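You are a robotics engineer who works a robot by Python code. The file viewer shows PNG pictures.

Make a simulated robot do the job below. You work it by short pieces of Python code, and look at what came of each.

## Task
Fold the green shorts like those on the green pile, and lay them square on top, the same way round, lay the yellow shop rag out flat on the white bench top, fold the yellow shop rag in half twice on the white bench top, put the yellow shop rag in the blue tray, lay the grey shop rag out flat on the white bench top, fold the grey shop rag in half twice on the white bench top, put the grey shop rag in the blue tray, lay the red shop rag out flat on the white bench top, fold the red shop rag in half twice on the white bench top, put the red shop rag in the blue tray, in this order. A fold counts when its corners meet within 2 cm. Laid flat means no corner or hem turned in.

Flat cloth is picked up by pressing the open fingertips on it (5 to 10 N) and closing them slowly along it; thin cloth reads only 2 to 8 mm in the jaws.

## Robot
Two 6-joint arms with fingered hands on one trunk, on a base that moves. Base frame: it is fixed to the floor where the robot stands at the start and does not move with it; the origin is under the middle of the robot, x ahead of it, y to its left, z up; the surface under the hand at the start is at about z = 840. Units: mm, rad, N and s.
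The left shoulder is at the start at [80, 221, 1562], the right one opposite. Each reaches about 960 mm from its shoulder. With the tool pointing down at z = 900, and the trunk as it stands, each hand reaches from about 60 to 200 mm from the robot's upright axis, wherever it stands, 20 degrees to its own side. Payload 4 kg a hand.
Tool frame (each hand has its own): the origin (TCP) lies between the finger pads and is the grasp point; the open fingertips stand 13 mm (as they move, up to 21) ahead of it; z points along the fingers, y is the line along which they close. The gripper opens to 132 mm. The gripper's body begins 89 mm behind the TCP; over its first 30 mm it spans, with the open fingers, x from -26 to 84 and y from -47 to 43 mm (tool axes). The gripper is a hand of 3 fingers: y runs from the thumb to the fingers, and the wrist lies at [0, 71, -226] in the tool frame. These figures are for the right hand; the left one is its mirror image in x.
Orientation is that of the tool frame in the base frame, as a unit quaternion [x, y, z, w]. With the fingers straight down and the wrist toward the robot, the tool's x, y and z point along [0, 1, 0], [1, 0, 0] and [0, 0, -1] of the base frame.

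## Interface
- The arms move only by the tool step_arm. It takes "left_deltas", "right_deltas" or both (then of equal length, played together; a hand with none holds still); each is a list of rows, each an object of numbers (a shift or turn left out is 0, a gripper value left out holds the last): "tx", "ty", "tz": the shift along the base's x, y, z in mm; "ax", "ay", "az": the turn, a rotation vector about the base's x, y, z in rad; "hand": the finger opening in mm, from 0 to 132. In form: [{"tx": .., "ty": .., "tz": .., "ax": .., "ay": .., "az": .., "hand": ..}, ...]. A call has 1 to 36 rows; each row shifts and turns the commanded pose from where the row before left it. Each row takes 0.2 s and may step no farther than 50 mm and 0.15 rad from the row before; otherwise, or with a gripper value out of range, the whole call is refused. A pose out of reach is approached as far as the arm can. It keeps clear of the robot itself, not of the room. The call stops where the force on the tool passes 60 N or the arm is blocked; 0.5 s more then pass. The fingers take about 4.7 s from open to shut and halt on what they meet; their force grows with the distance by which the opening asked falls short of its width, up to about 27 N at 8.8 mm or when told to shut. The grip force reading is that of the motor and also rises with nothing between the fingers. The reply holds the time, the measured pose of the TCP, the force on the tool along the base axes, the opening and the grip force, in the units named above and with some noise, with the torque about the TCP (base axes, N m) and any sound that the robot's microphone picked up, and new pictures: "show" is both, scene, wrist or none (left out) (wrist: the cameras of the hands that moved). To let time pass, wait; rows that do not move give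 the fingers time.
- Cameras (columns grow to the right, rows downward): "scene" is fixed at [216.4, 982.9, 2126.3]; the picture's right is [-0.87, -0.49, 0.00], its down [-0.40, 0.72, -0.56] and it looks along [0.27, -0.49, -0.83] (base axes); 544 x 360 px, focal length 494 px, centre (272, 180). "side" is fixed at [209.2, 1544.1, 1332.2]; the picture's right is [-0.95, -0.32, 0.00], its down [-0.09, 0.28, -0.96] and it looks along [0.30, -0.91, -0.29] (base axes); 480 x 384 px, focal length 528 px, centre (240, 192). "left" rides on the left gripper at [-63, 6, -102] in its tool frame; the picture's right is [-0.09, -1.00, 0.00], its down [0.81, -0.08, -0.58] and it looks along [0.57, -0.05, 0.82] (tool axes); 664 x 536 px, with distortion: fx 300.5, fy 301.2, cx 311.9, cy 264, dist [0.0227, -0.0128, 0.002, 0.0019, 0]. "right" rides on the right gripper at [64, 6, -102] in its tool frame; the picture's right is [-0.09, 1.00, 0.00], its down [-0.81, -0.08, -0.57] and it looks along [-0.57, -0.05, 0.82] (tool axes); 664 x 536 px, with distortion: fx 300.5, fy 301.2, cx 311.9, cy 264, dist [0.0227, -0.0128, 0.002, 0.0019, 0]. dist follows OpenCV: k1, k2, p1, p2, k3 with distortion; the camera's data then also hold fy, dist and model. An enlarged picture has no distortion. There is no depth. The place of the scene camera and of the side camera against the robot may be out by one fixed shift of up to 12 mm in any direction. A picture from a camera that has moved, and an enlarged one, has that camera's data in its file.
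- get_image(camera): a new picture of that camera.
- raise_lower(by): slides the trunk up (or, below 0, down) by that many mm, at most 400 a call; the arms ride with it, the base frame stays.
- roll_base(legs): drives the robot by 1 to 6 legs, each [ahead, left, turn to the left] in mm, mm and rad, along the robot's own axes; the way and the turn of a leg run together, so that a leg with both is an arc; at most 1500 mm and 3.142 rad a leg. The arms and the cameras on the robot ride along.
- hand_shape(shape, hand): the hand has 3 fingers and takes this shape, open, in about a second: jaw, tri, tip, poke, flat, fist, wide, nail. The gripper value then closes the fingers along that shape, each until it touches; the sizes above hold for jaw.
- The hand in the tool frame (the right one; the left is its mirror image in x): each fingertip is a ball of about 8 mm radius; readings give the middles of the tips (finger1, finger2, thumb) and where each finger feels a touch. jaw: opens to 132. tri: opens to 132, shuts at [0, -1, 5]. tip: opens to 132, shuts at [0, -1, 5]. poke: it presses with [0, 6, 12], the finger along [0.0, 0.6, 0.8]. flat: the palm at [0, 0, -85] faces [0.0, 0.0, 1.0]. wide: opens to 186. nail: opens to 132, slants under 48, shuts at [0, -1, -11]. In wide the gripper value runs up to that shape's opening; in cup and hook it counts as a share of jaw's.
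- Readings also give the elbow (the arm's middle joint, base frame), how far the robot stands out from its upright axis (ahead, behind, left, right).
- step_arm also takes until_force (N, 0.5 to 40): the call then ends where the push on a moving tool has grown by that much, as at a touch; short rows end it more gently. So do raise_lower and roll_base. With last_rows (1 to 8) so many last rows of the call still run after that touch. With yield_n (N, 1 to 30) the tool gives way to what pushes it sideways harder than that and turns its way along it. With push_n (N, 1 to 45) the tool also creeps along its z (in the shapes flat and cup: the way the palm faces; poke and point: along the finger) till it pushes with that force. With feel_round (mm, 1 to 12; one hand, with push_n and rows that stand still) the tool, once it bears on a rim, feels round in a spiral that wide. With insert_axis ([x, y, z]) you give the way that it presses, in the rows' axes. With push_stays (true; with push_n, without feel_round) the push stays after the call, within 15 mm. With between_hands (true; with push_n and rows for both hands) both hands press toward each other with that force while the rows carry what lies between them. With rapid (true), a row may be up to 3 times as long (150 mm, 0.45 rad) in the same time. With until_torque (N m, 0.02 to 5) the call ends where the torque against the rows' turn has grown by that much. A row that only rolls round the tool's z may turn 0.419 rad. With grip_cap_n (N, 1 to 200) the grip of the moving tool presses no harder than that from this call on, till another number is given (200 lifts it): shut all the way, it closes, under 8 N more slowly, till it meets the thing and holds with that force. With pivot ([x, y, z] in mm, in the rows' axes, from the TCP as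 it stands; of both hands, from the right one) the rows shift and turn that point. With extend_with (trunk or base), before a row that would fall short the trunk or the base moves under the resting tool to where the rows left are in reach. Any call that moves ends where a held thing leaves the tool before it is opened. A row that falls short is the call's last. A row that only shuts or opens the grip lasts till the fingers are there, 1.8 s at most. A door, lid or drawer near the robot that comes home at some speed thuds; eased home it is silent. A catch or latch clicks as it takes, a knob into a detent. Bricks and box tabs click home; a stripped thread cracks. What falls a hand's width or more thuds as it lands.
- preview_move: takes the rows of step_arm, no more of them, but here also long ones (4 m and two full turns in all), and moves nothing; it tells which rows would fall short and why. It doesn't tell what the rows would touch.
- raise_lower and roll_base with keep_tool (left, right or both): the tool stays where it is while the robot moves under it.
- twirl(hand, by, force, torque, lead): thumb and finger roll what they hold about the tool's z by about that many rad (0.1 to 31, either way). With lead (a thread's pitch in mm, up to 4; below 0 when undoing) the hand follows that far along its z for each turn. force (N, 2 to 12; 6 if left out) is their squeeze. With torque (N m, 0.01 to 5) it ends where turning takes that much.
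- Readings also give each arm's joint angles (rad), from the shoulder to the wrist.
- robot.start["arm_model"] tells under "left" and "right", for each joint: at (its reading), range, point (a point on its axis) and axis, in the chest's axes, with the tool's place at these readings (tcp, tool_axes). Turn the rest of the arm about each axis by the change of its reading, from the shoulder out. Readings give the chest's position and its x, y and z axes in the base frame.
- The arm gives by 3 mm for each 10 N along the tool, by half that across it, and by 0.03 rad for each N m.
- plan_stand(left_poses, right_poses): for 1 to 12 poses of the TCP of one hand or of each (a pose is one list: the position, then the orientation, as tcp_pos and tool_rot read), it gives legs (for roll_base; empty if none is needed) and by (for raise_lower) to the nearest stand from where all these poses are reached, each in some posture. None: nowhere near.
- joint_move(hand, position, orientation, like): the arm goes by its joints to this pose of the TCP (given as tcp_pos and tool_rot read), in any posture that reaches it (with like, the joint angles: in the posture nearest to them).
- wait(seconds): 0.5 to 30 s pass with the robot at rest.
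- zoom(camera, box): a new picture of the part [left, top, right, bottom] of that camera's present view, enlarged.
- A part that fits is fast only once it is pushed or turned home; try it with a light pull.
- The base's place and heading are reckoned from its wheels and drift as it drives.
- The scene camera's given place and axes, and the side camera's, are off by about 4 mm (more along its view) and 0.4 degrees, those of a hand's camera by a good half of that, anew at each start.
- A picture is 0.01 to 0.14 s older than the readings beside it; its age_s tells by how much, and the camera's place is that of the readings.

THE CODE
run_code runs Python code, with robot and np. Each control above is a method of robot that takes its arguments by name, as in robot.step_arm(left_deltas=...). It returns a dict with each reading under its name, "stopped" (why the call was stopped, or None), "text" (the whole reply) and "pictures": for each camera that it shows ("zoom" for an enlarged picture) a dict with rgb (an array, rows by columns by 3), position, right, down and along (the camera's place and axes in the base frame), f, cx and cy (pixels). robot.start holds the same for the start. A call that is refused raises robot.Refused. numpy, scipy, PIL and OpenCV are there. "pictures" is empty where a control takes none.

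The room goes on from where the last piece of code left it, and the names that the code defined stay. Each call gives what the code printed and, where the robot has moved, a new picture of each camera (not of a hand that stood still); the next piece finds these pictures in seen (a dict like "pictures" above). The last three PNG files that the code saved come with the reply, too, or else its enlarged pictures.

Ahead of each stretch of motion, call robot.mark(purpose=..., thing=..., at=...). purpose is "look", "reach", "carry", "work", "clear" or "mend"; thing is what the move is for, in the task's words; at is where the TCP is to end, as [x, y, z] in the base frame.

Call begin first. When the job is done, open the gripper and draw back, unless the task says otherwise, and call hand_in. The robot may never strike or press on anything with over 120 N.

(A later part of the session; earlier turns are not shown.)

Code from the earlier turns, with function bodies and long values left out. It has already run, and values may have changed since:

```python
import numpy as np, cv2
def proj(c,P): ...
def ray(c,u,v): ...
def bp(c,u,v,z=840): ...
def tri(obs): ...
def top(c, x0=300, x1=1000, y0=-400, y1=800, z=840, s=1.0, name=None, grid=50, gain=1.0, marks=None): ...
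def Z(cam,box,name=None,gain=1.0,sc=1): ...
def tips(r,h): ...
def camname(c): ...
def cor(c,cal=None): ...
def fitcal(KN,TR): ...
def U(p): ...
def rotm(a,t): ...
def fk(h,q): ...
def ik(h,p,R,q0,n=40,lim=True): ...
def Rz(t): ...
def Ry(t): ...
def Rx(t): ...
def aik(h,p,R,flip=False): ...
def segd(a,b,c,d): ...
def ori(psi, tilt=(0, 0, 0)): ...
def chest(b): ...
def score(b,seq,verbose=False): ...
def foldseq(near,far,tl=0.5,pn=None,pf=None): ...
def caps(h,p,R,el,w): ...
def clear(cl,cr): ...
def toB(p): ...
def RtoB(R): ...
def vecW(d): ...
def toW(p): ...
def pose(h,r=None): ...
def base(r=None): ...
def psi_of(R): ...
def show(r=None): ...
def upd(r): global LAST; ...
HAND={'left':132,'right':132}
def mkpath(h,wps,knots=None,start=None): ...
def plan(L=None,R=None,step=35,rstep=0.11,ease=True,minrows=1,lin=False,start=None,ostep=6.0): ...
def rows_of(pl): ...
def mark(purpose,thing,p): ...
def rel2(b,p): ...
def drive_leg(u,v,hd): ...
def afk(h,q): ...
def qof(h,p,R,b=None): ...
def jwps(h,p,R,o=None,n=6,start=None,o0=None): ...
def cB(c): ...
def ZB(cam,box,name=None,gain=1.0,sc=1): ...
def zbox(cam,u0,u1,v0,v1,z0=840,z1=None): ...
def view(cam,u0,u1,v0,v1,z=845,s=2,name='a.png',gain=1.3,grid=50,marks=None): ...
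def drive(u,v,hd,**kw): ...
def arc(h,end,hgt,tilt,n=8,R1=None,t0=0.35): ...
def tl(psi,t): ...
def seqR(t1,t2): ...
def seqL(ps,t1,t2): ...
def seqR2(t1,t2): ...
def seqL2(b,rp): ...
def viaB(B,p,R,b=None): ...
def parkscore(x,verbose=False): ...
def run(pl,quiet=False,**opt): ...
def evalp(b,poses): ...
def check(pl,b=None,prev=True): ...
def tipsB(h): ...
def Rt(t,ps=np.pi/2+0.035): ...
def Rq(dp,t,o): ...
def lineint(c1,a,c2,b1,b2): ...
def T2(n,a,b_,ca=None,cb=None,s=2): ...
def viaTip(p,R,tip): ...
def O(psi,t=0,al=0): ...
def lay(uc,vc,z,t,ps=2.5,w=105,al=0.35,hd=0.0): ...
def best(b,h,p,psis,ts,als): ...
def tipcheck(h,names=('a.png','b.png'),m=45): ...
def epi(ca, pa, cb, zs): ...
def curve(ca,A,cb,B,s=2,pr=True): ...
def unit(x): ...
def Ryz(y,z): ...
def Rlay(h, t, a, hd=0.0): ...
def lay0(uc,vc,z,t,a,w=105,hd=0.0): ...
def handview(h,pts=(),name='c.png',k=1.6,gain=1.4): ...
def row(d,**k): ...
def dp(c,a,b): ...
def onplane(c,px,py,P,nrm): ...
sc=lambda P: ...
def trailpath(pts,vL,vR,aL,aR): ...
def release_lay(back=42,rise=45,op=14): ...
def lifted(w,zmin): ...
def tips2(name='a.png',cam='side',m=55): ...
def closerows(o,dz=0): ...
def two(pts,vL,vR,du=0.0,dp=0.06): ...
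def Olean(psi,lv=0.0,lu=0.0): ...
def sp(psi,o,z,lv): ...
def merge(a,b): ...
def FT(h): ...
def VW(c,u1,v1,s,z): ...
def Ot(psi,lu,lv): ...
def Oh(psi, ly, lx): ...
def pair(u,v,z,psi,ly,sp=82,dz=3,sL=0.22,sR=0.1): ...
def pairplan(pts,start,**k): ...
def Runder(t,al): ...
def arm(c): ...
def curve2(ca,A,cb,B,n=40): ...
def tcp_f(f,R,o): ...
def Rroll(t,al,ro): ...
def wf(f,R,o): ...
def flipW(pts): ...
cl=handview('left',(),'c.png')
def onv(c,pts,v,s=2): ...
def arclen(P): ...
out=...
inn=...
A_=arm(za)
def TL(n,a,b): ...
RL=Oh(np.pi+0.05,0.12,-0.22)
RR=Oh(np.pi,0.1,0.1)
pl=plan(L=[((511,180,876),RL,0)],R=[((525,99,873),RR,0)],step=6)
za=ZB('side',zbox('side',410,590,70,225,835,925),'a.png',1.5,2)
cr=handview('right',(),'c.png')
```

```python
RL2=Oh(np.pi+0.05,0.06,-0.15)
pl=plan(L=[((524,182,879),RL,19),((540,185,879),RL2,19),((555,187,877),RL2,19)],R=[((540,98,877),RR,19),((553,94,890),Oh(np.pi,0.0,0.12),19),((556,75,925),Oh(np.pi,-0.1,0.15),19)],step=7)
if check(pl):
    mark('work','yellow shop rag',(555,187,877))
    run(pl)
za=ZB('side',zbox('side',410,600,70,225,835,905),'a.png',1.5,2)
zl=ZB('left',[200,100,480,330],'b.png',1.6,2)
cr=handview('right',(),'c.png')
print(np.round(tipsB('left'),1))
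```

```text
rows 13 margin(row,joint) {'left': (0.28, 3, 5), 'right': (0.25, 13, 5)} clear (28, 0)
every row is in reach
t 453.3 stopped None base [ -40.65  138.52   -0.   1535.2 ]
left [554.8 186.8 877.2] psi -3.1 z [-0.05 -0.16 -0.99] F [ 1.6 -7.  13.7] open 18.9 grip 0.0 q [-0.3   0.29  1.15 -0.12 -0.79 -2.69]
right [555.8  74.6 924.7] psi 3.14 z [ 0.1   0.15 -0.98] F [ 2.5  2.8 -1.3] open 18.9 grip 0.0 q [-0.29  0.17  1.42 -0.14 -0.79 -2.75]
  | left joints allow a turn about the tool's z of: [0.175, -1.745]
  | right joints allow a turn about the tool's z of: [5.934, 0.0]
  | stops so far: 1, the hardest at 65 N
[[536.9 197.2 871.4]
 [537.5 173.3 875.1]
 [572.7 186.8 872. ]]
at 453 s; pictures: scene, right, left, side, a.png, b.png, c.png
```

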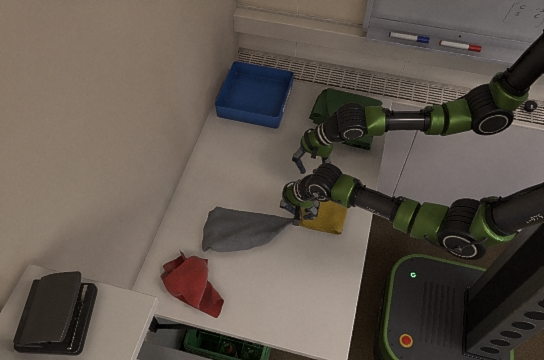

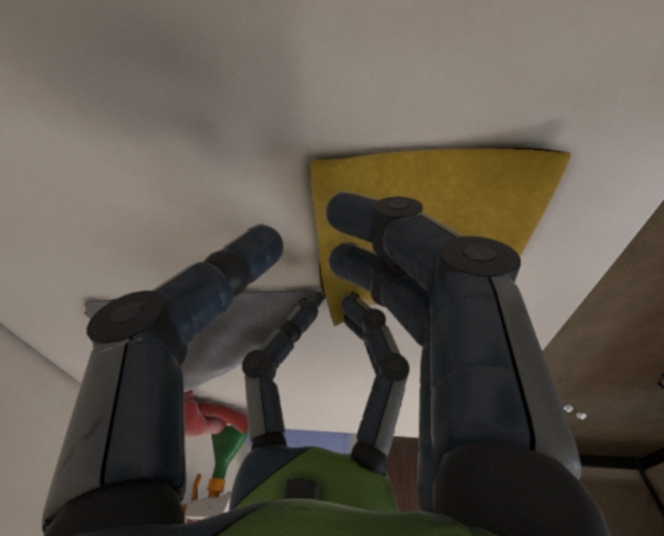

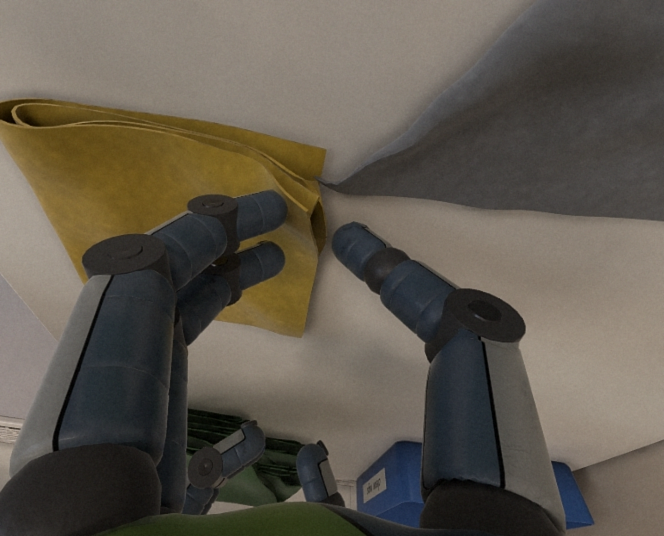

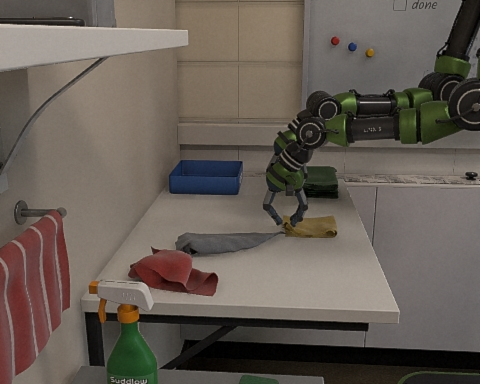

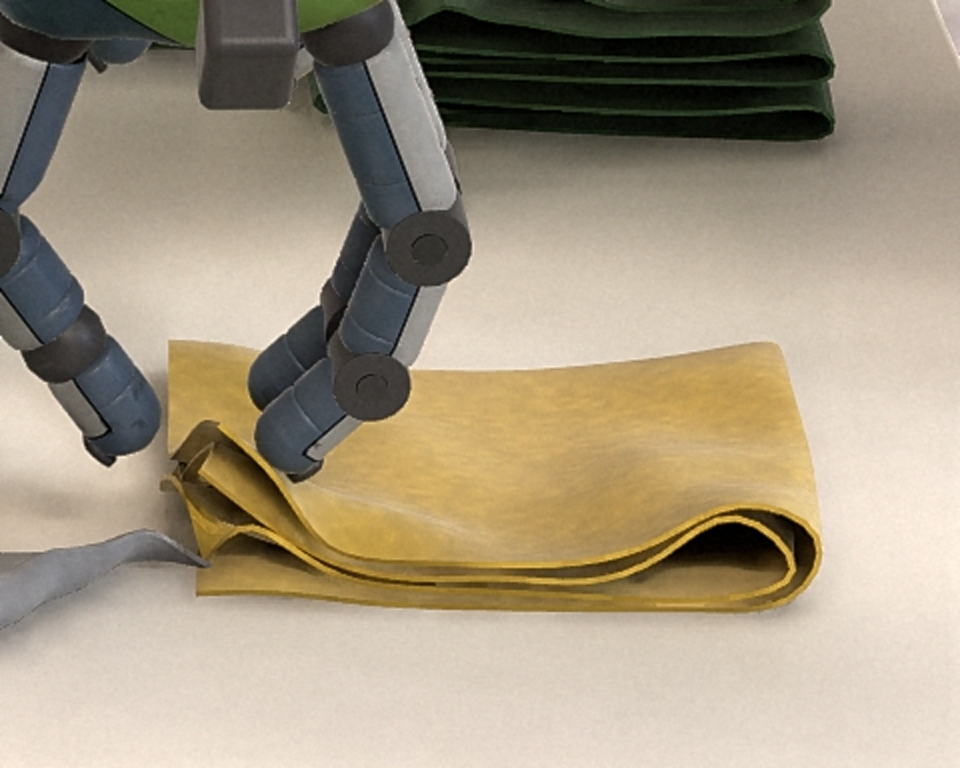

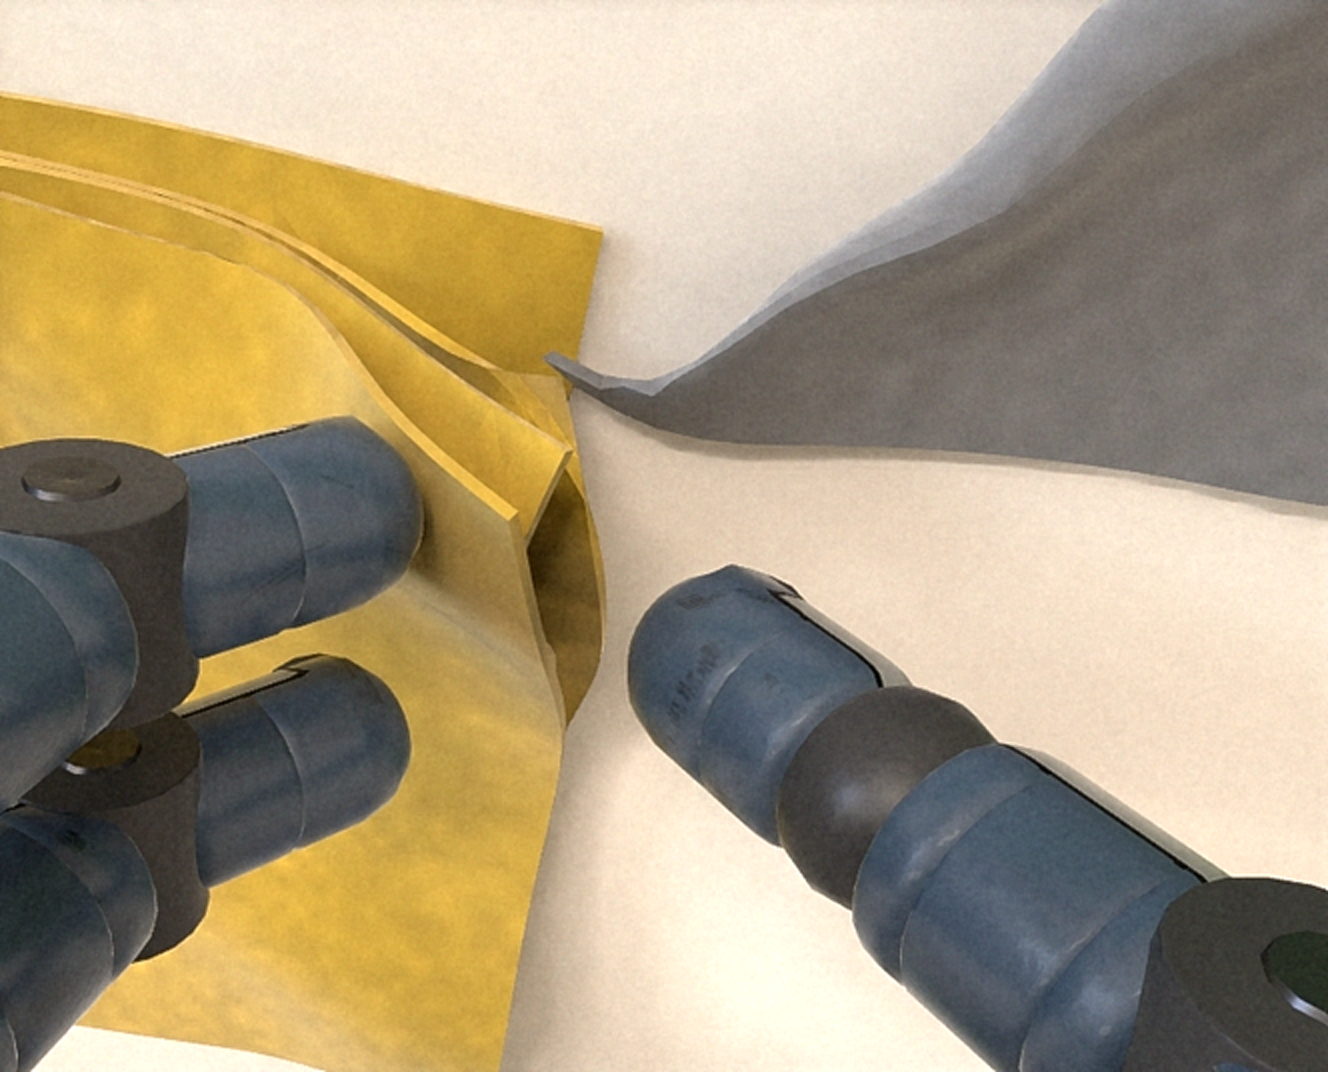

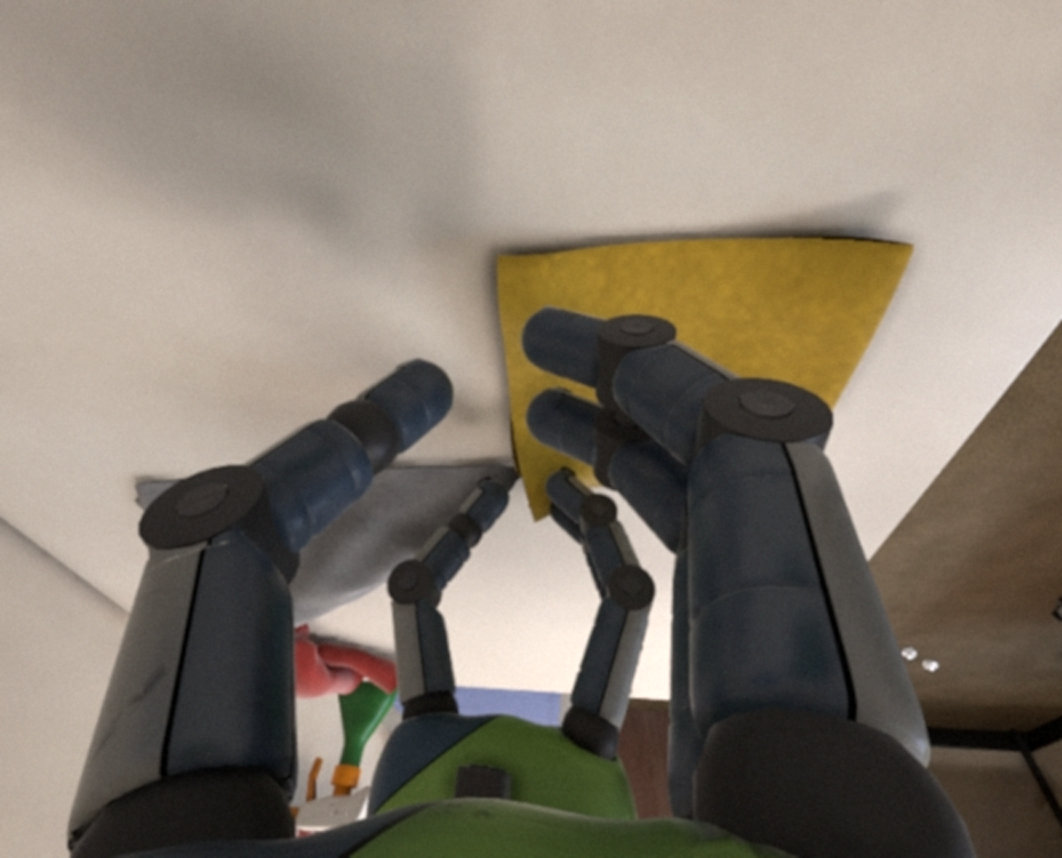

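```python
RL3=Oh(np.pi+0.05,0.1,-0.05)
pl=plan(L=[((560,186,865),RL3,19)],R=[((545,30,950),Oh(np.pi-0.1,-0.05,0.15),19)],step=12,minrows=5)
if check(pl):
    mark('work','yellow shop rag',(560,186,858))
    run(pl,quiet=True)
    r=upd(robot.step_arm(left_deltas=[row([0,0,-1.5])]*6,until_force=6));show()
za=ZB('side',zbox('side',500,600,150,225,835,885),'a.png',1.5,2)
zl=ZB('left',[230,120,410,280],'b.png',1.6,2)
print(np.round(tipsB('left'),1),FT('left'))
```

```text
rows 7 margin(row,joint) {'left': (0.31, 0, 5), 'right': (0.25, 0, 5)} clear (62, 0)
every row is in reach
t 456.8 stopped None base [ -41.07  138.11   -0.   1535.2 ]
left [559.9 185.9 857.6] psi -3.09 z [-0.1  -0.05 -0.99] F [-0.1  0.   2.2] open 19.1 grip 0.0 q [-0.34  0.39  0.96 -0.26 -0.79 -2.61]
right [544.4  30.1 950.4] psi 3.04 z [ 0.07  0.15 -0.99] F [ 2.5  2.8 -1.4] open 18.9 grip 0.1 q [-0.2   0.13  1.56 -0.12 -0.93 -2.75]
  | left joints allow a turn about the tool's z of: [0.175, -1.047]
  | stops so far: 1, the hardest at 65 N
[[541.8 196.8 853.9]
 [542.6 172.6 854.9]
 [577.5 186.5 851.5]] (array([-0.09684655,  0.02491476,  2.2       ]), array([ 0.00221023, -0.03154544,  0.01      ]))
at 457 s; pictures: scene, right, left, side, a.png, b.png
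```

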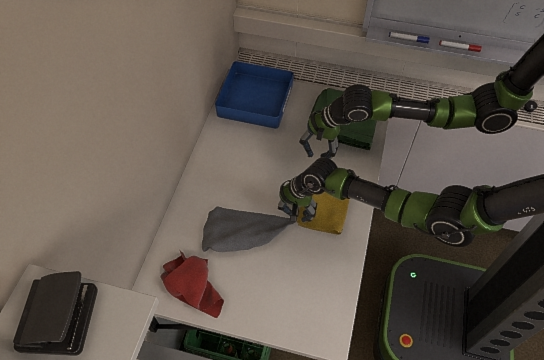

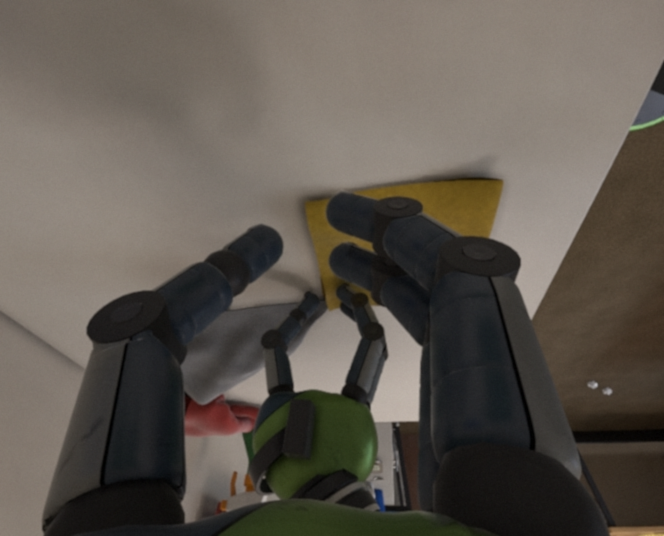

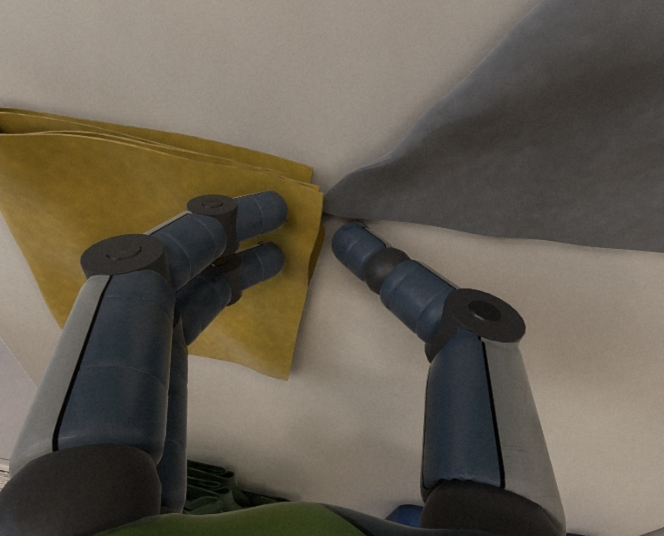

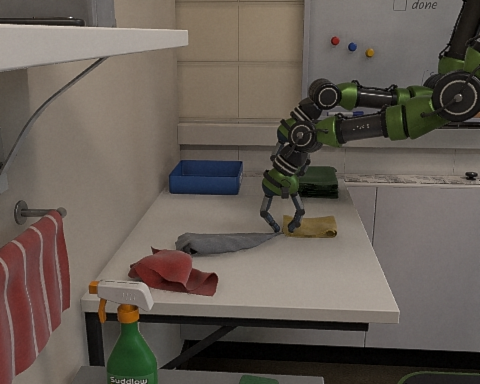

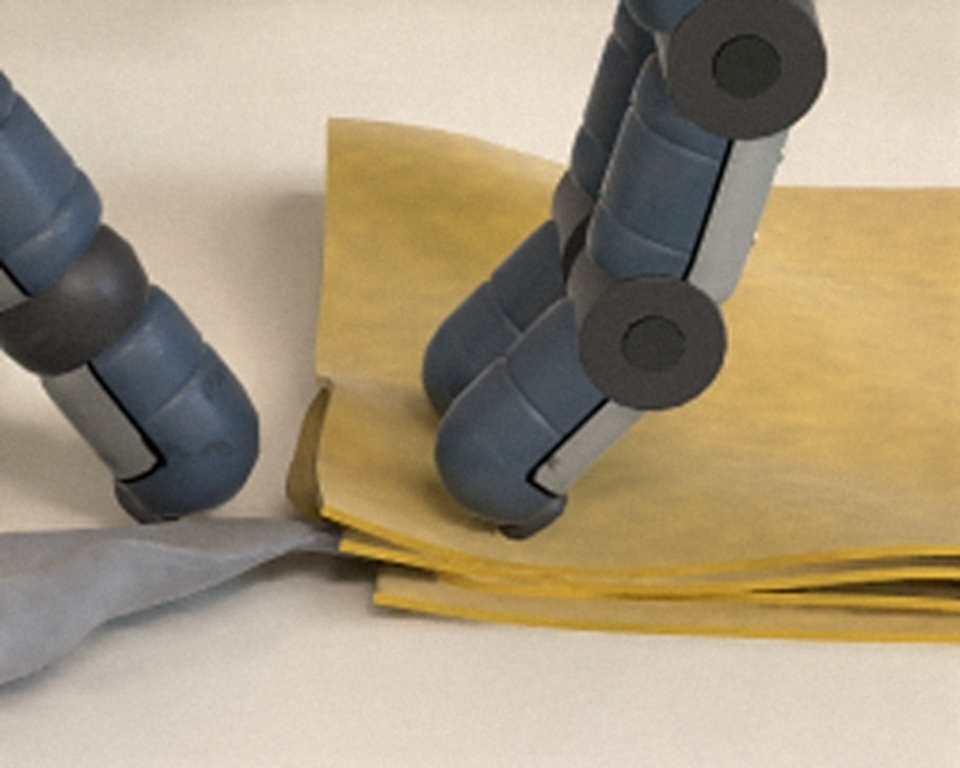

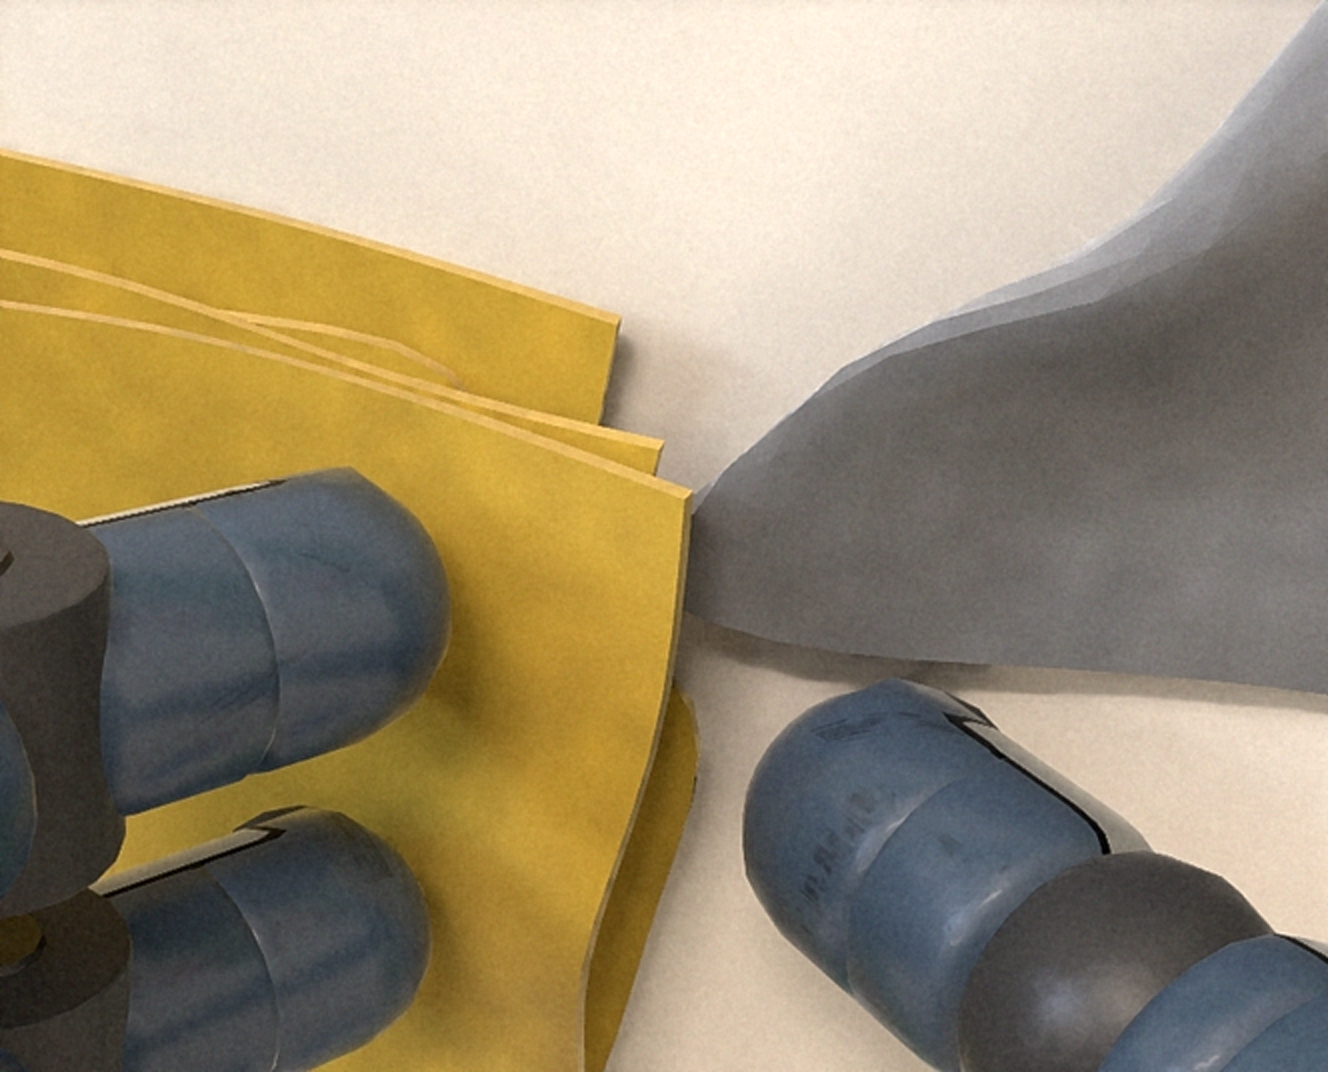

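```python
za=ZB('side',zbox('side',525,580,185,215,838,860),'a.png',1.8,2)
zl=ZB('left',[260,150,350,250],'b.png',1.7,2)
zr=ZB('right',[285,260,365,330],'c.png',1.7,2)
```

```text
at 457 s; pictures: a.png, b.png, c.png
```

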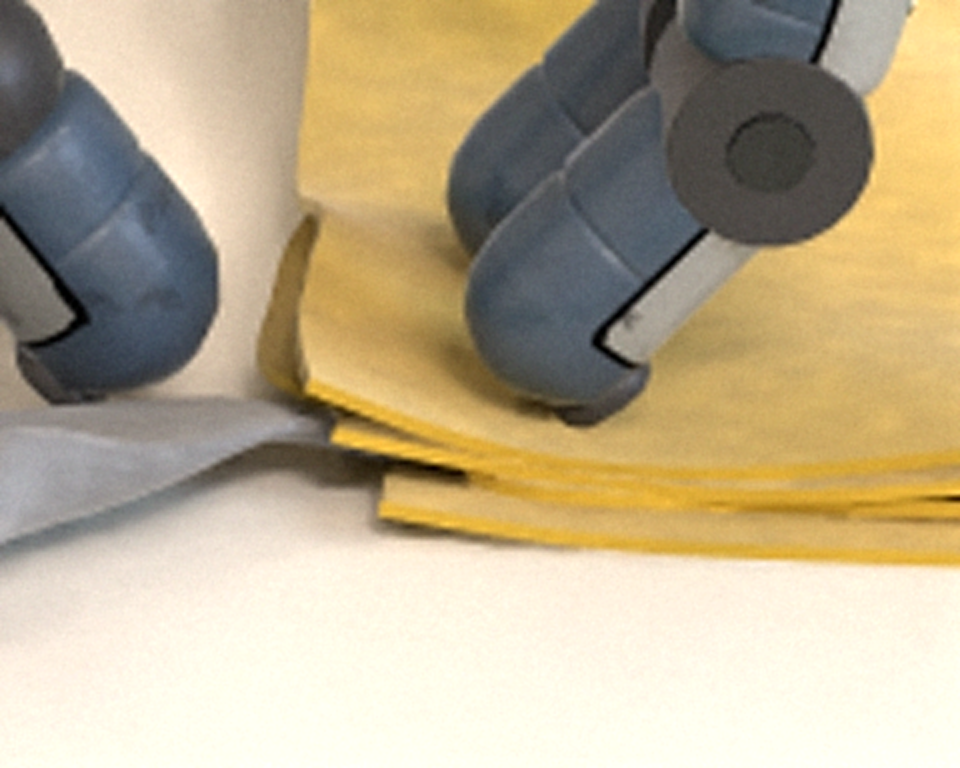

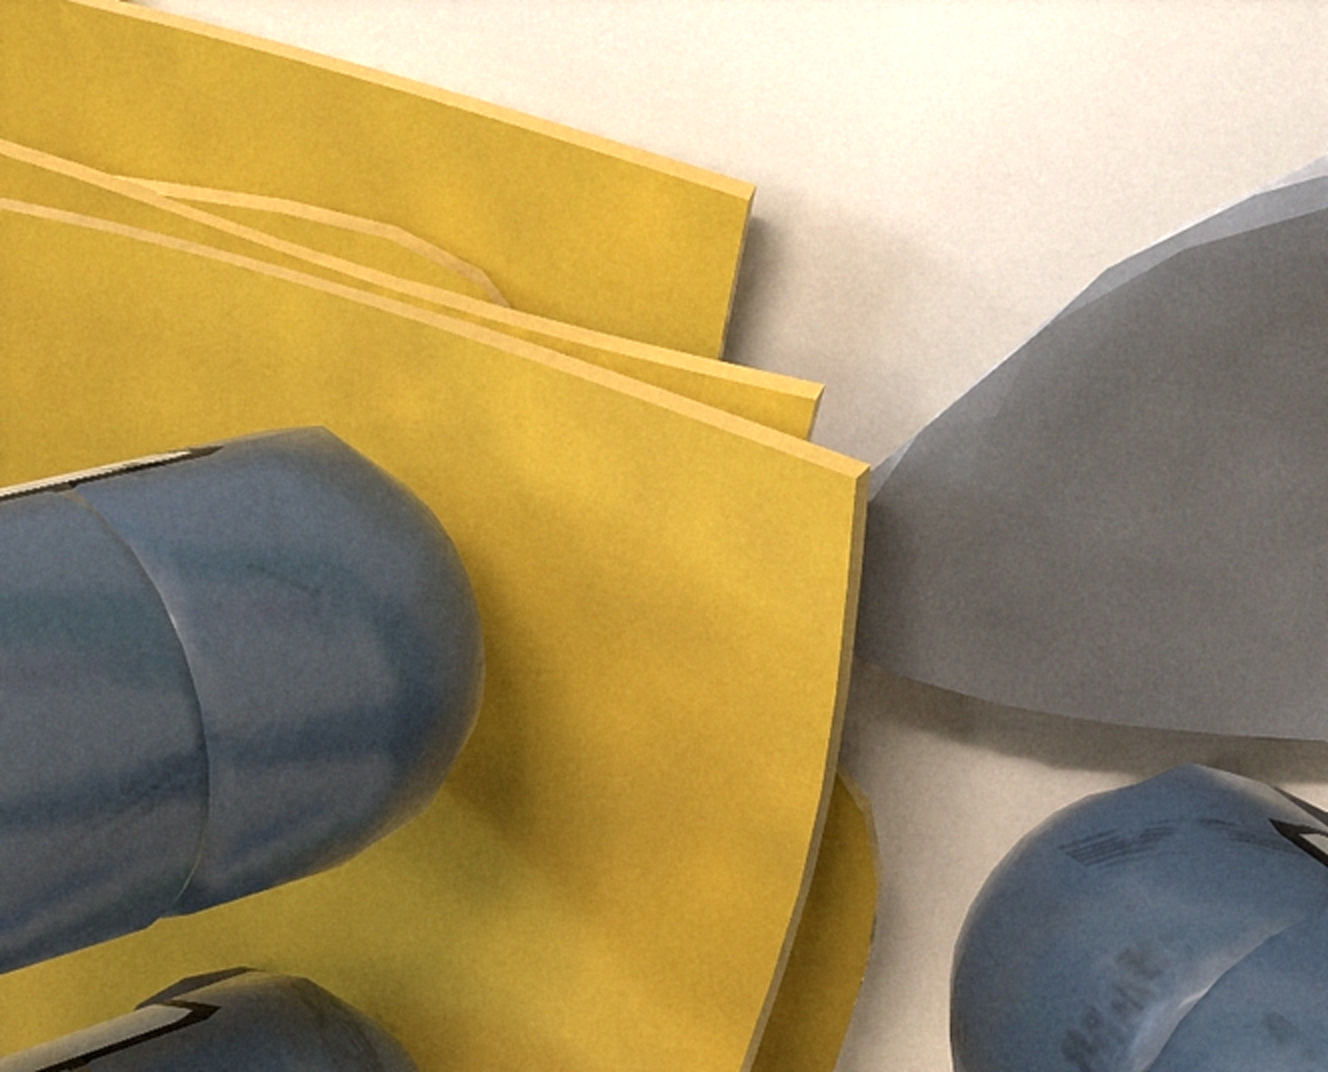

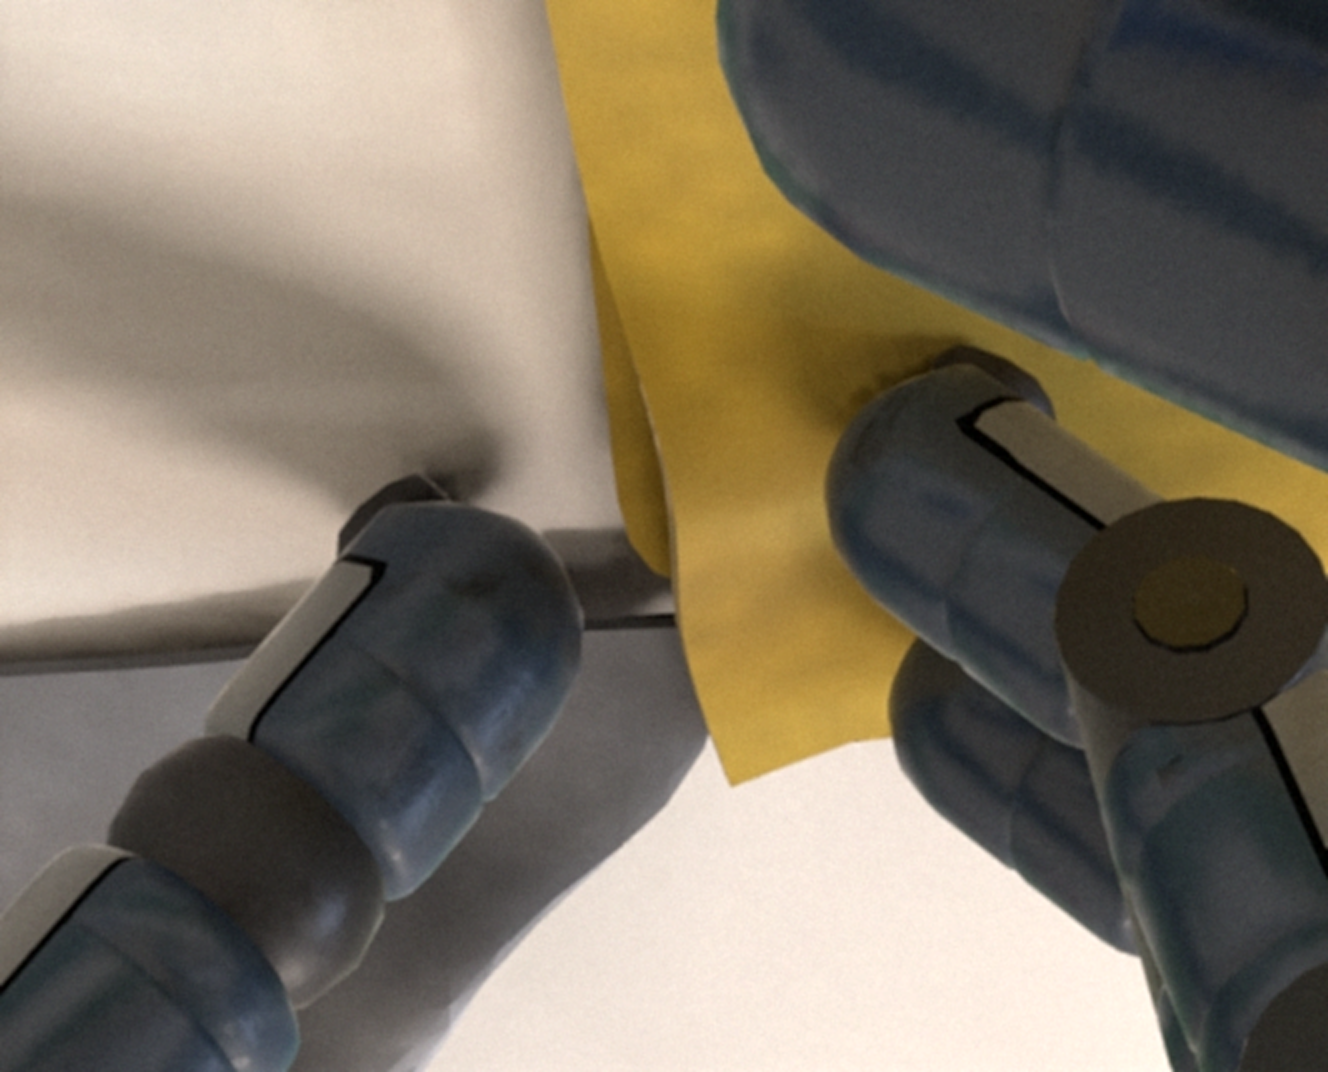

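```python
pl=plan(L=[((561,187,880),RL3,19),((575,215,925),Oh(np.pi+0.05,0.15,-0.15),19)],step=14)
if check(pl):
    mark('clear','yellow shop rag',(575,215,925))
    run(pl,quiet=True)
    upd(robot.wait(seconds=1.0));show()
za=ZB('side',zbox('side',510,590,175,220,838,875),'a.png',1.6,2)
zb=ZB('scene',zbox('scene',500,600,150,225,838,875),'b.png',1.4,2)
zl=ZB('left',zbox('left',515,580,165,225,840,870),'c.png',1.7,2)
```

```text
rows 8 margin(row,joint) {'left': (0.19, 8, 5)} clear (84, 0)
every row is in reach
t 459.9 stopped None base [ -40.68  138.43   -0.   1535.2 ]
left [575.3 215.6 923.6] psi -3.11 z [-0.13 -0.16 -0.98] F [-0.   0.7 -1. ] open 19.1 grip 0.2 q [-0.22  0.36  1.2  -0.03 -0.98 -2.81]
right [544.5  30.3 950.4] psi 3.04 z [ 0.07  0.15 -0.99] F [ 2.6  2.1 -1.1] open 18.9 grip 0.0 q [-0.2   0.13  1.56 -0.12 -0.93 -2.75]
  | stops so far: 1, the hardest at 65 N
at 460 s; pictures: scene, left, side, a.png, b.png, c.png
```

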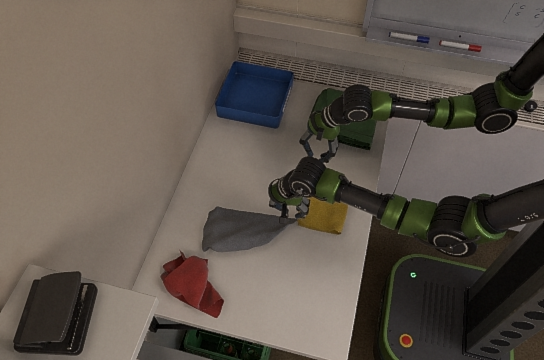

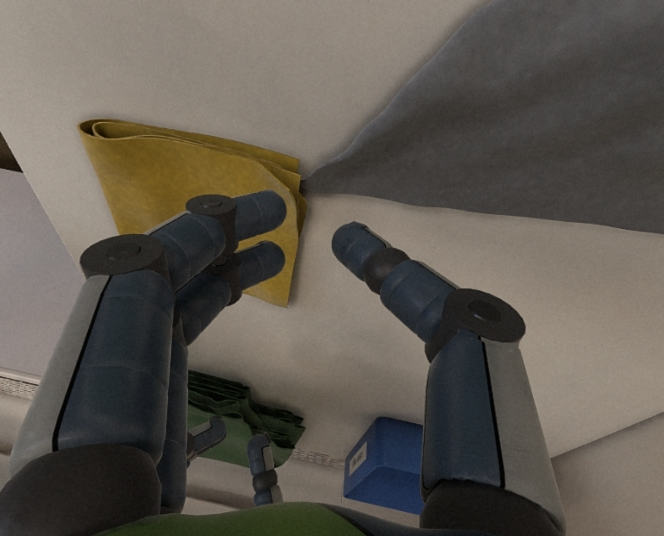

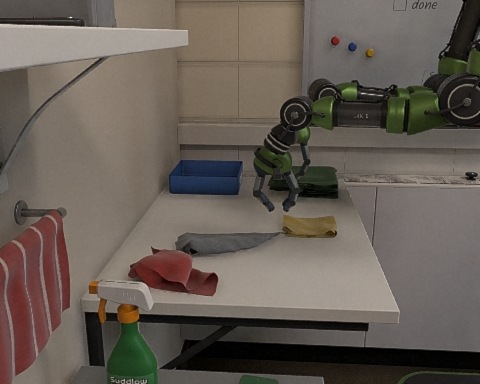

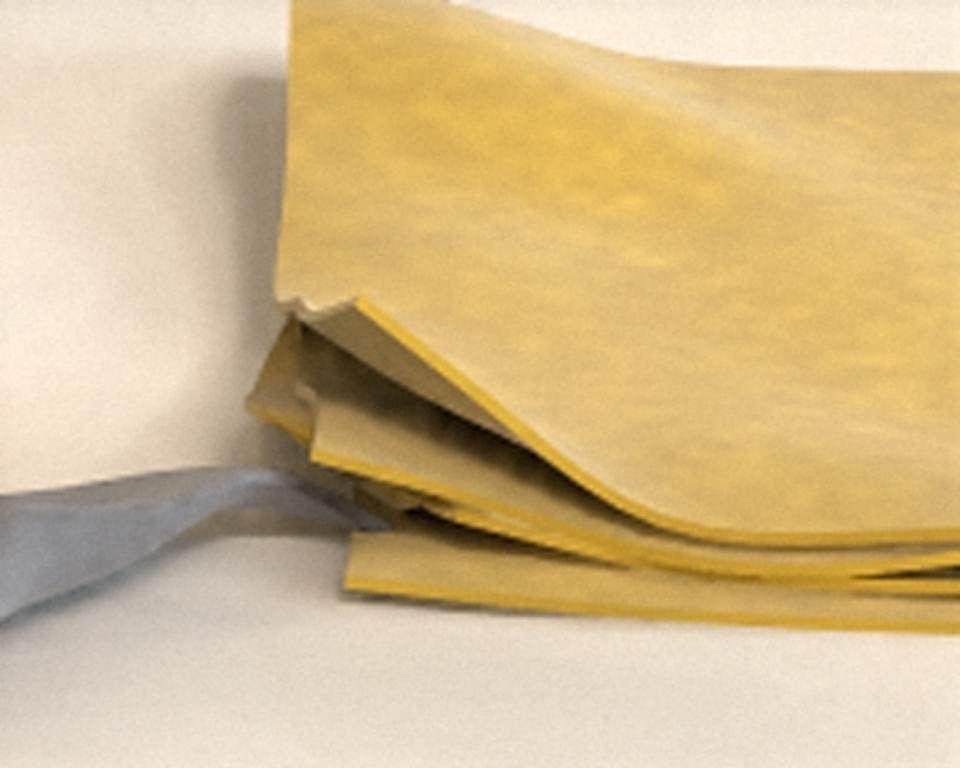

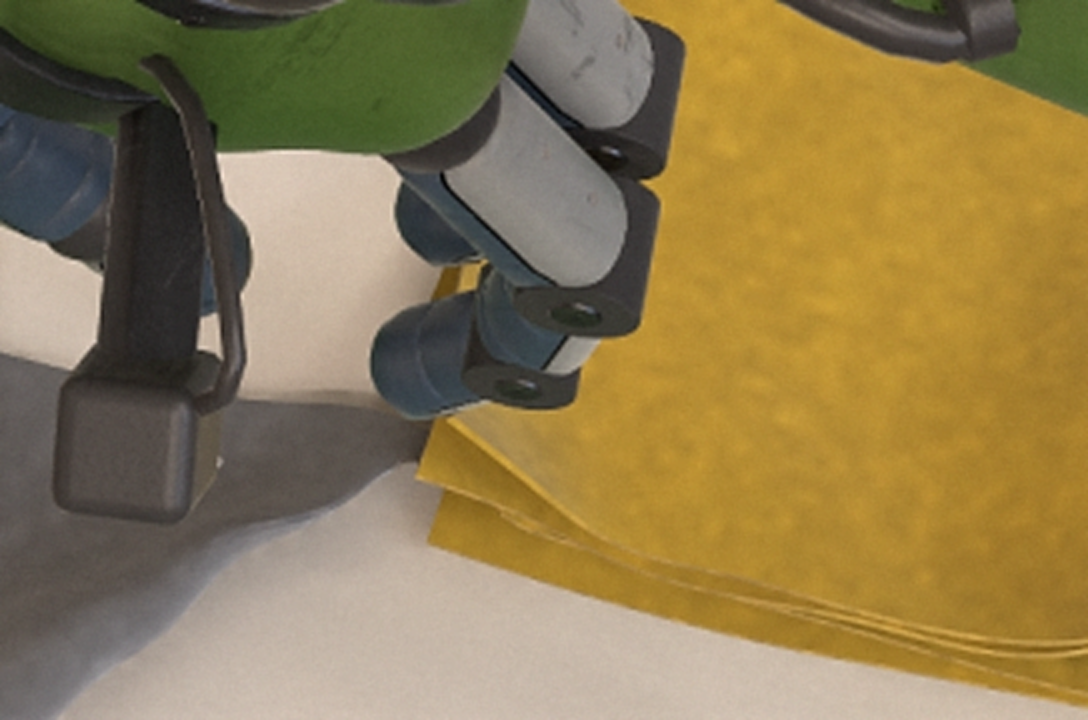

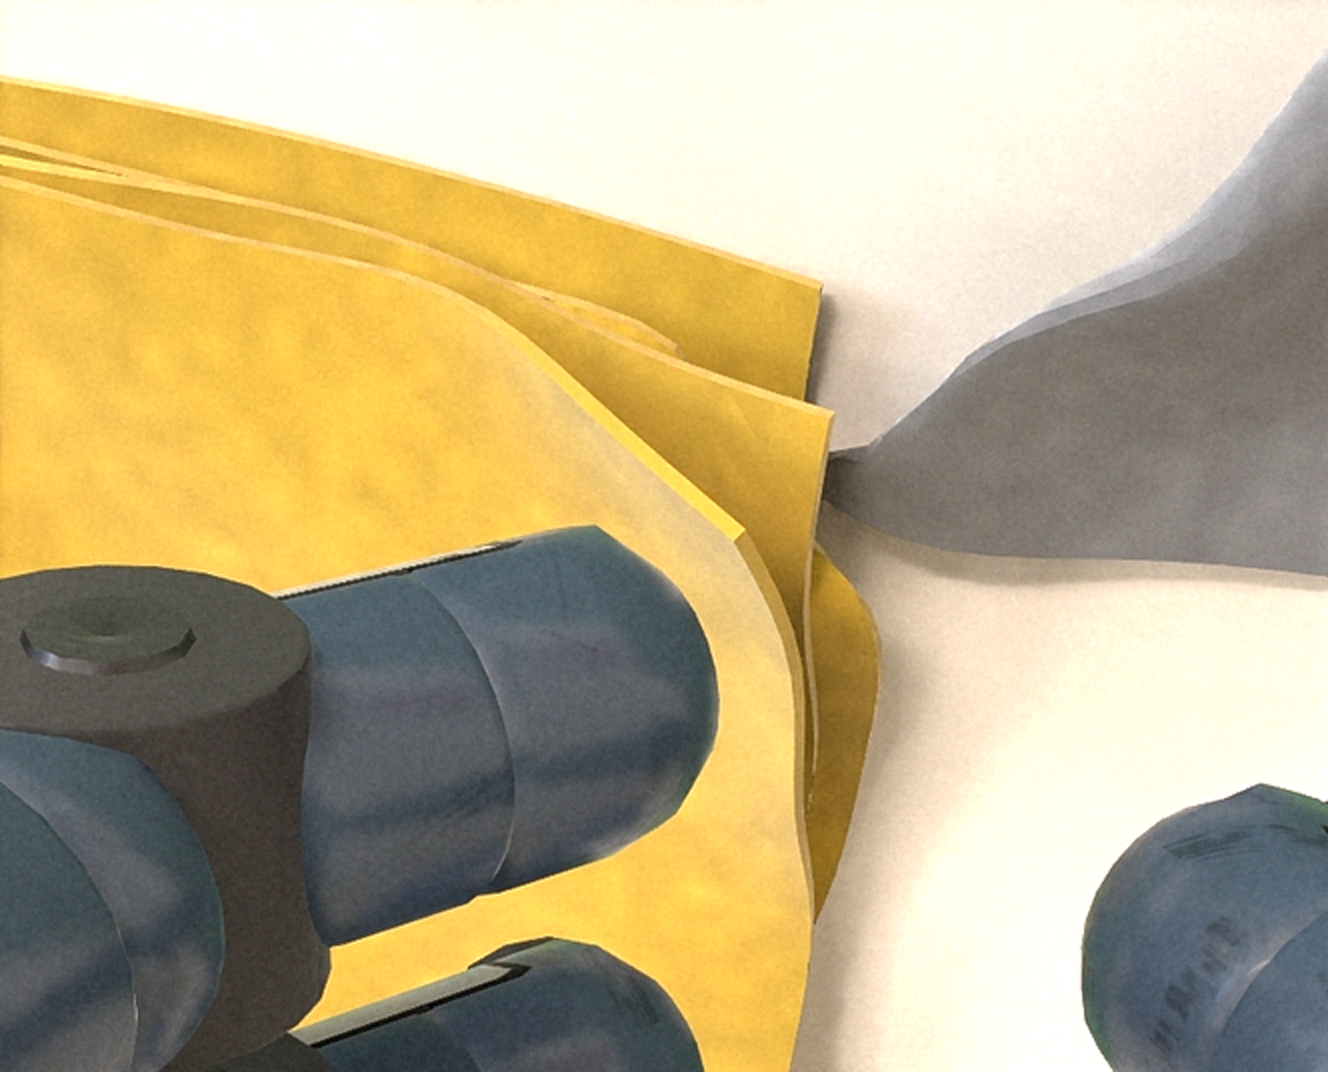

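```python
A_=arm(za)
pA=T2('A',(345,583),(822,286),A_,zl)
pTh=T2('Th',(311,457),(832,412),A_,zl)
pT=T2('T',(360,299),(742,533),A_,zl)
pw=T2('Whem',(420,508),(680,350),A_,zl)
pb=T2('Wbulge',(246,403),(878,640),A_,zl)
print(np.linalg.norm(pA-pT),np.linalg.norm(pA-pTh),np.linalg.norm(pT-pTh))
zr=ZB('right',zbox('right',530,585,150,225,840,875),'c.png',1.7,2)
zs=ZB('side',zbox('side',545,570,190,212,838,856),'a.png',2.4,2)
```

```text
A [555.8 213.7 843.9] [0.6, 0.6]
Th [558.9 209.3 854. ] [0.6, 0.6]
T [555.2 206.5 868. ] [0.4, 0.4]
Whem [548.1 210.  850.1] [1.9, 1.9]
Wbulge [564.3 189.5 851.3] [0.8, 0.8]
25.159689982191768 11.444649404852925 14.74889826393821
at 460 s; pictures: c.png, a.png
```

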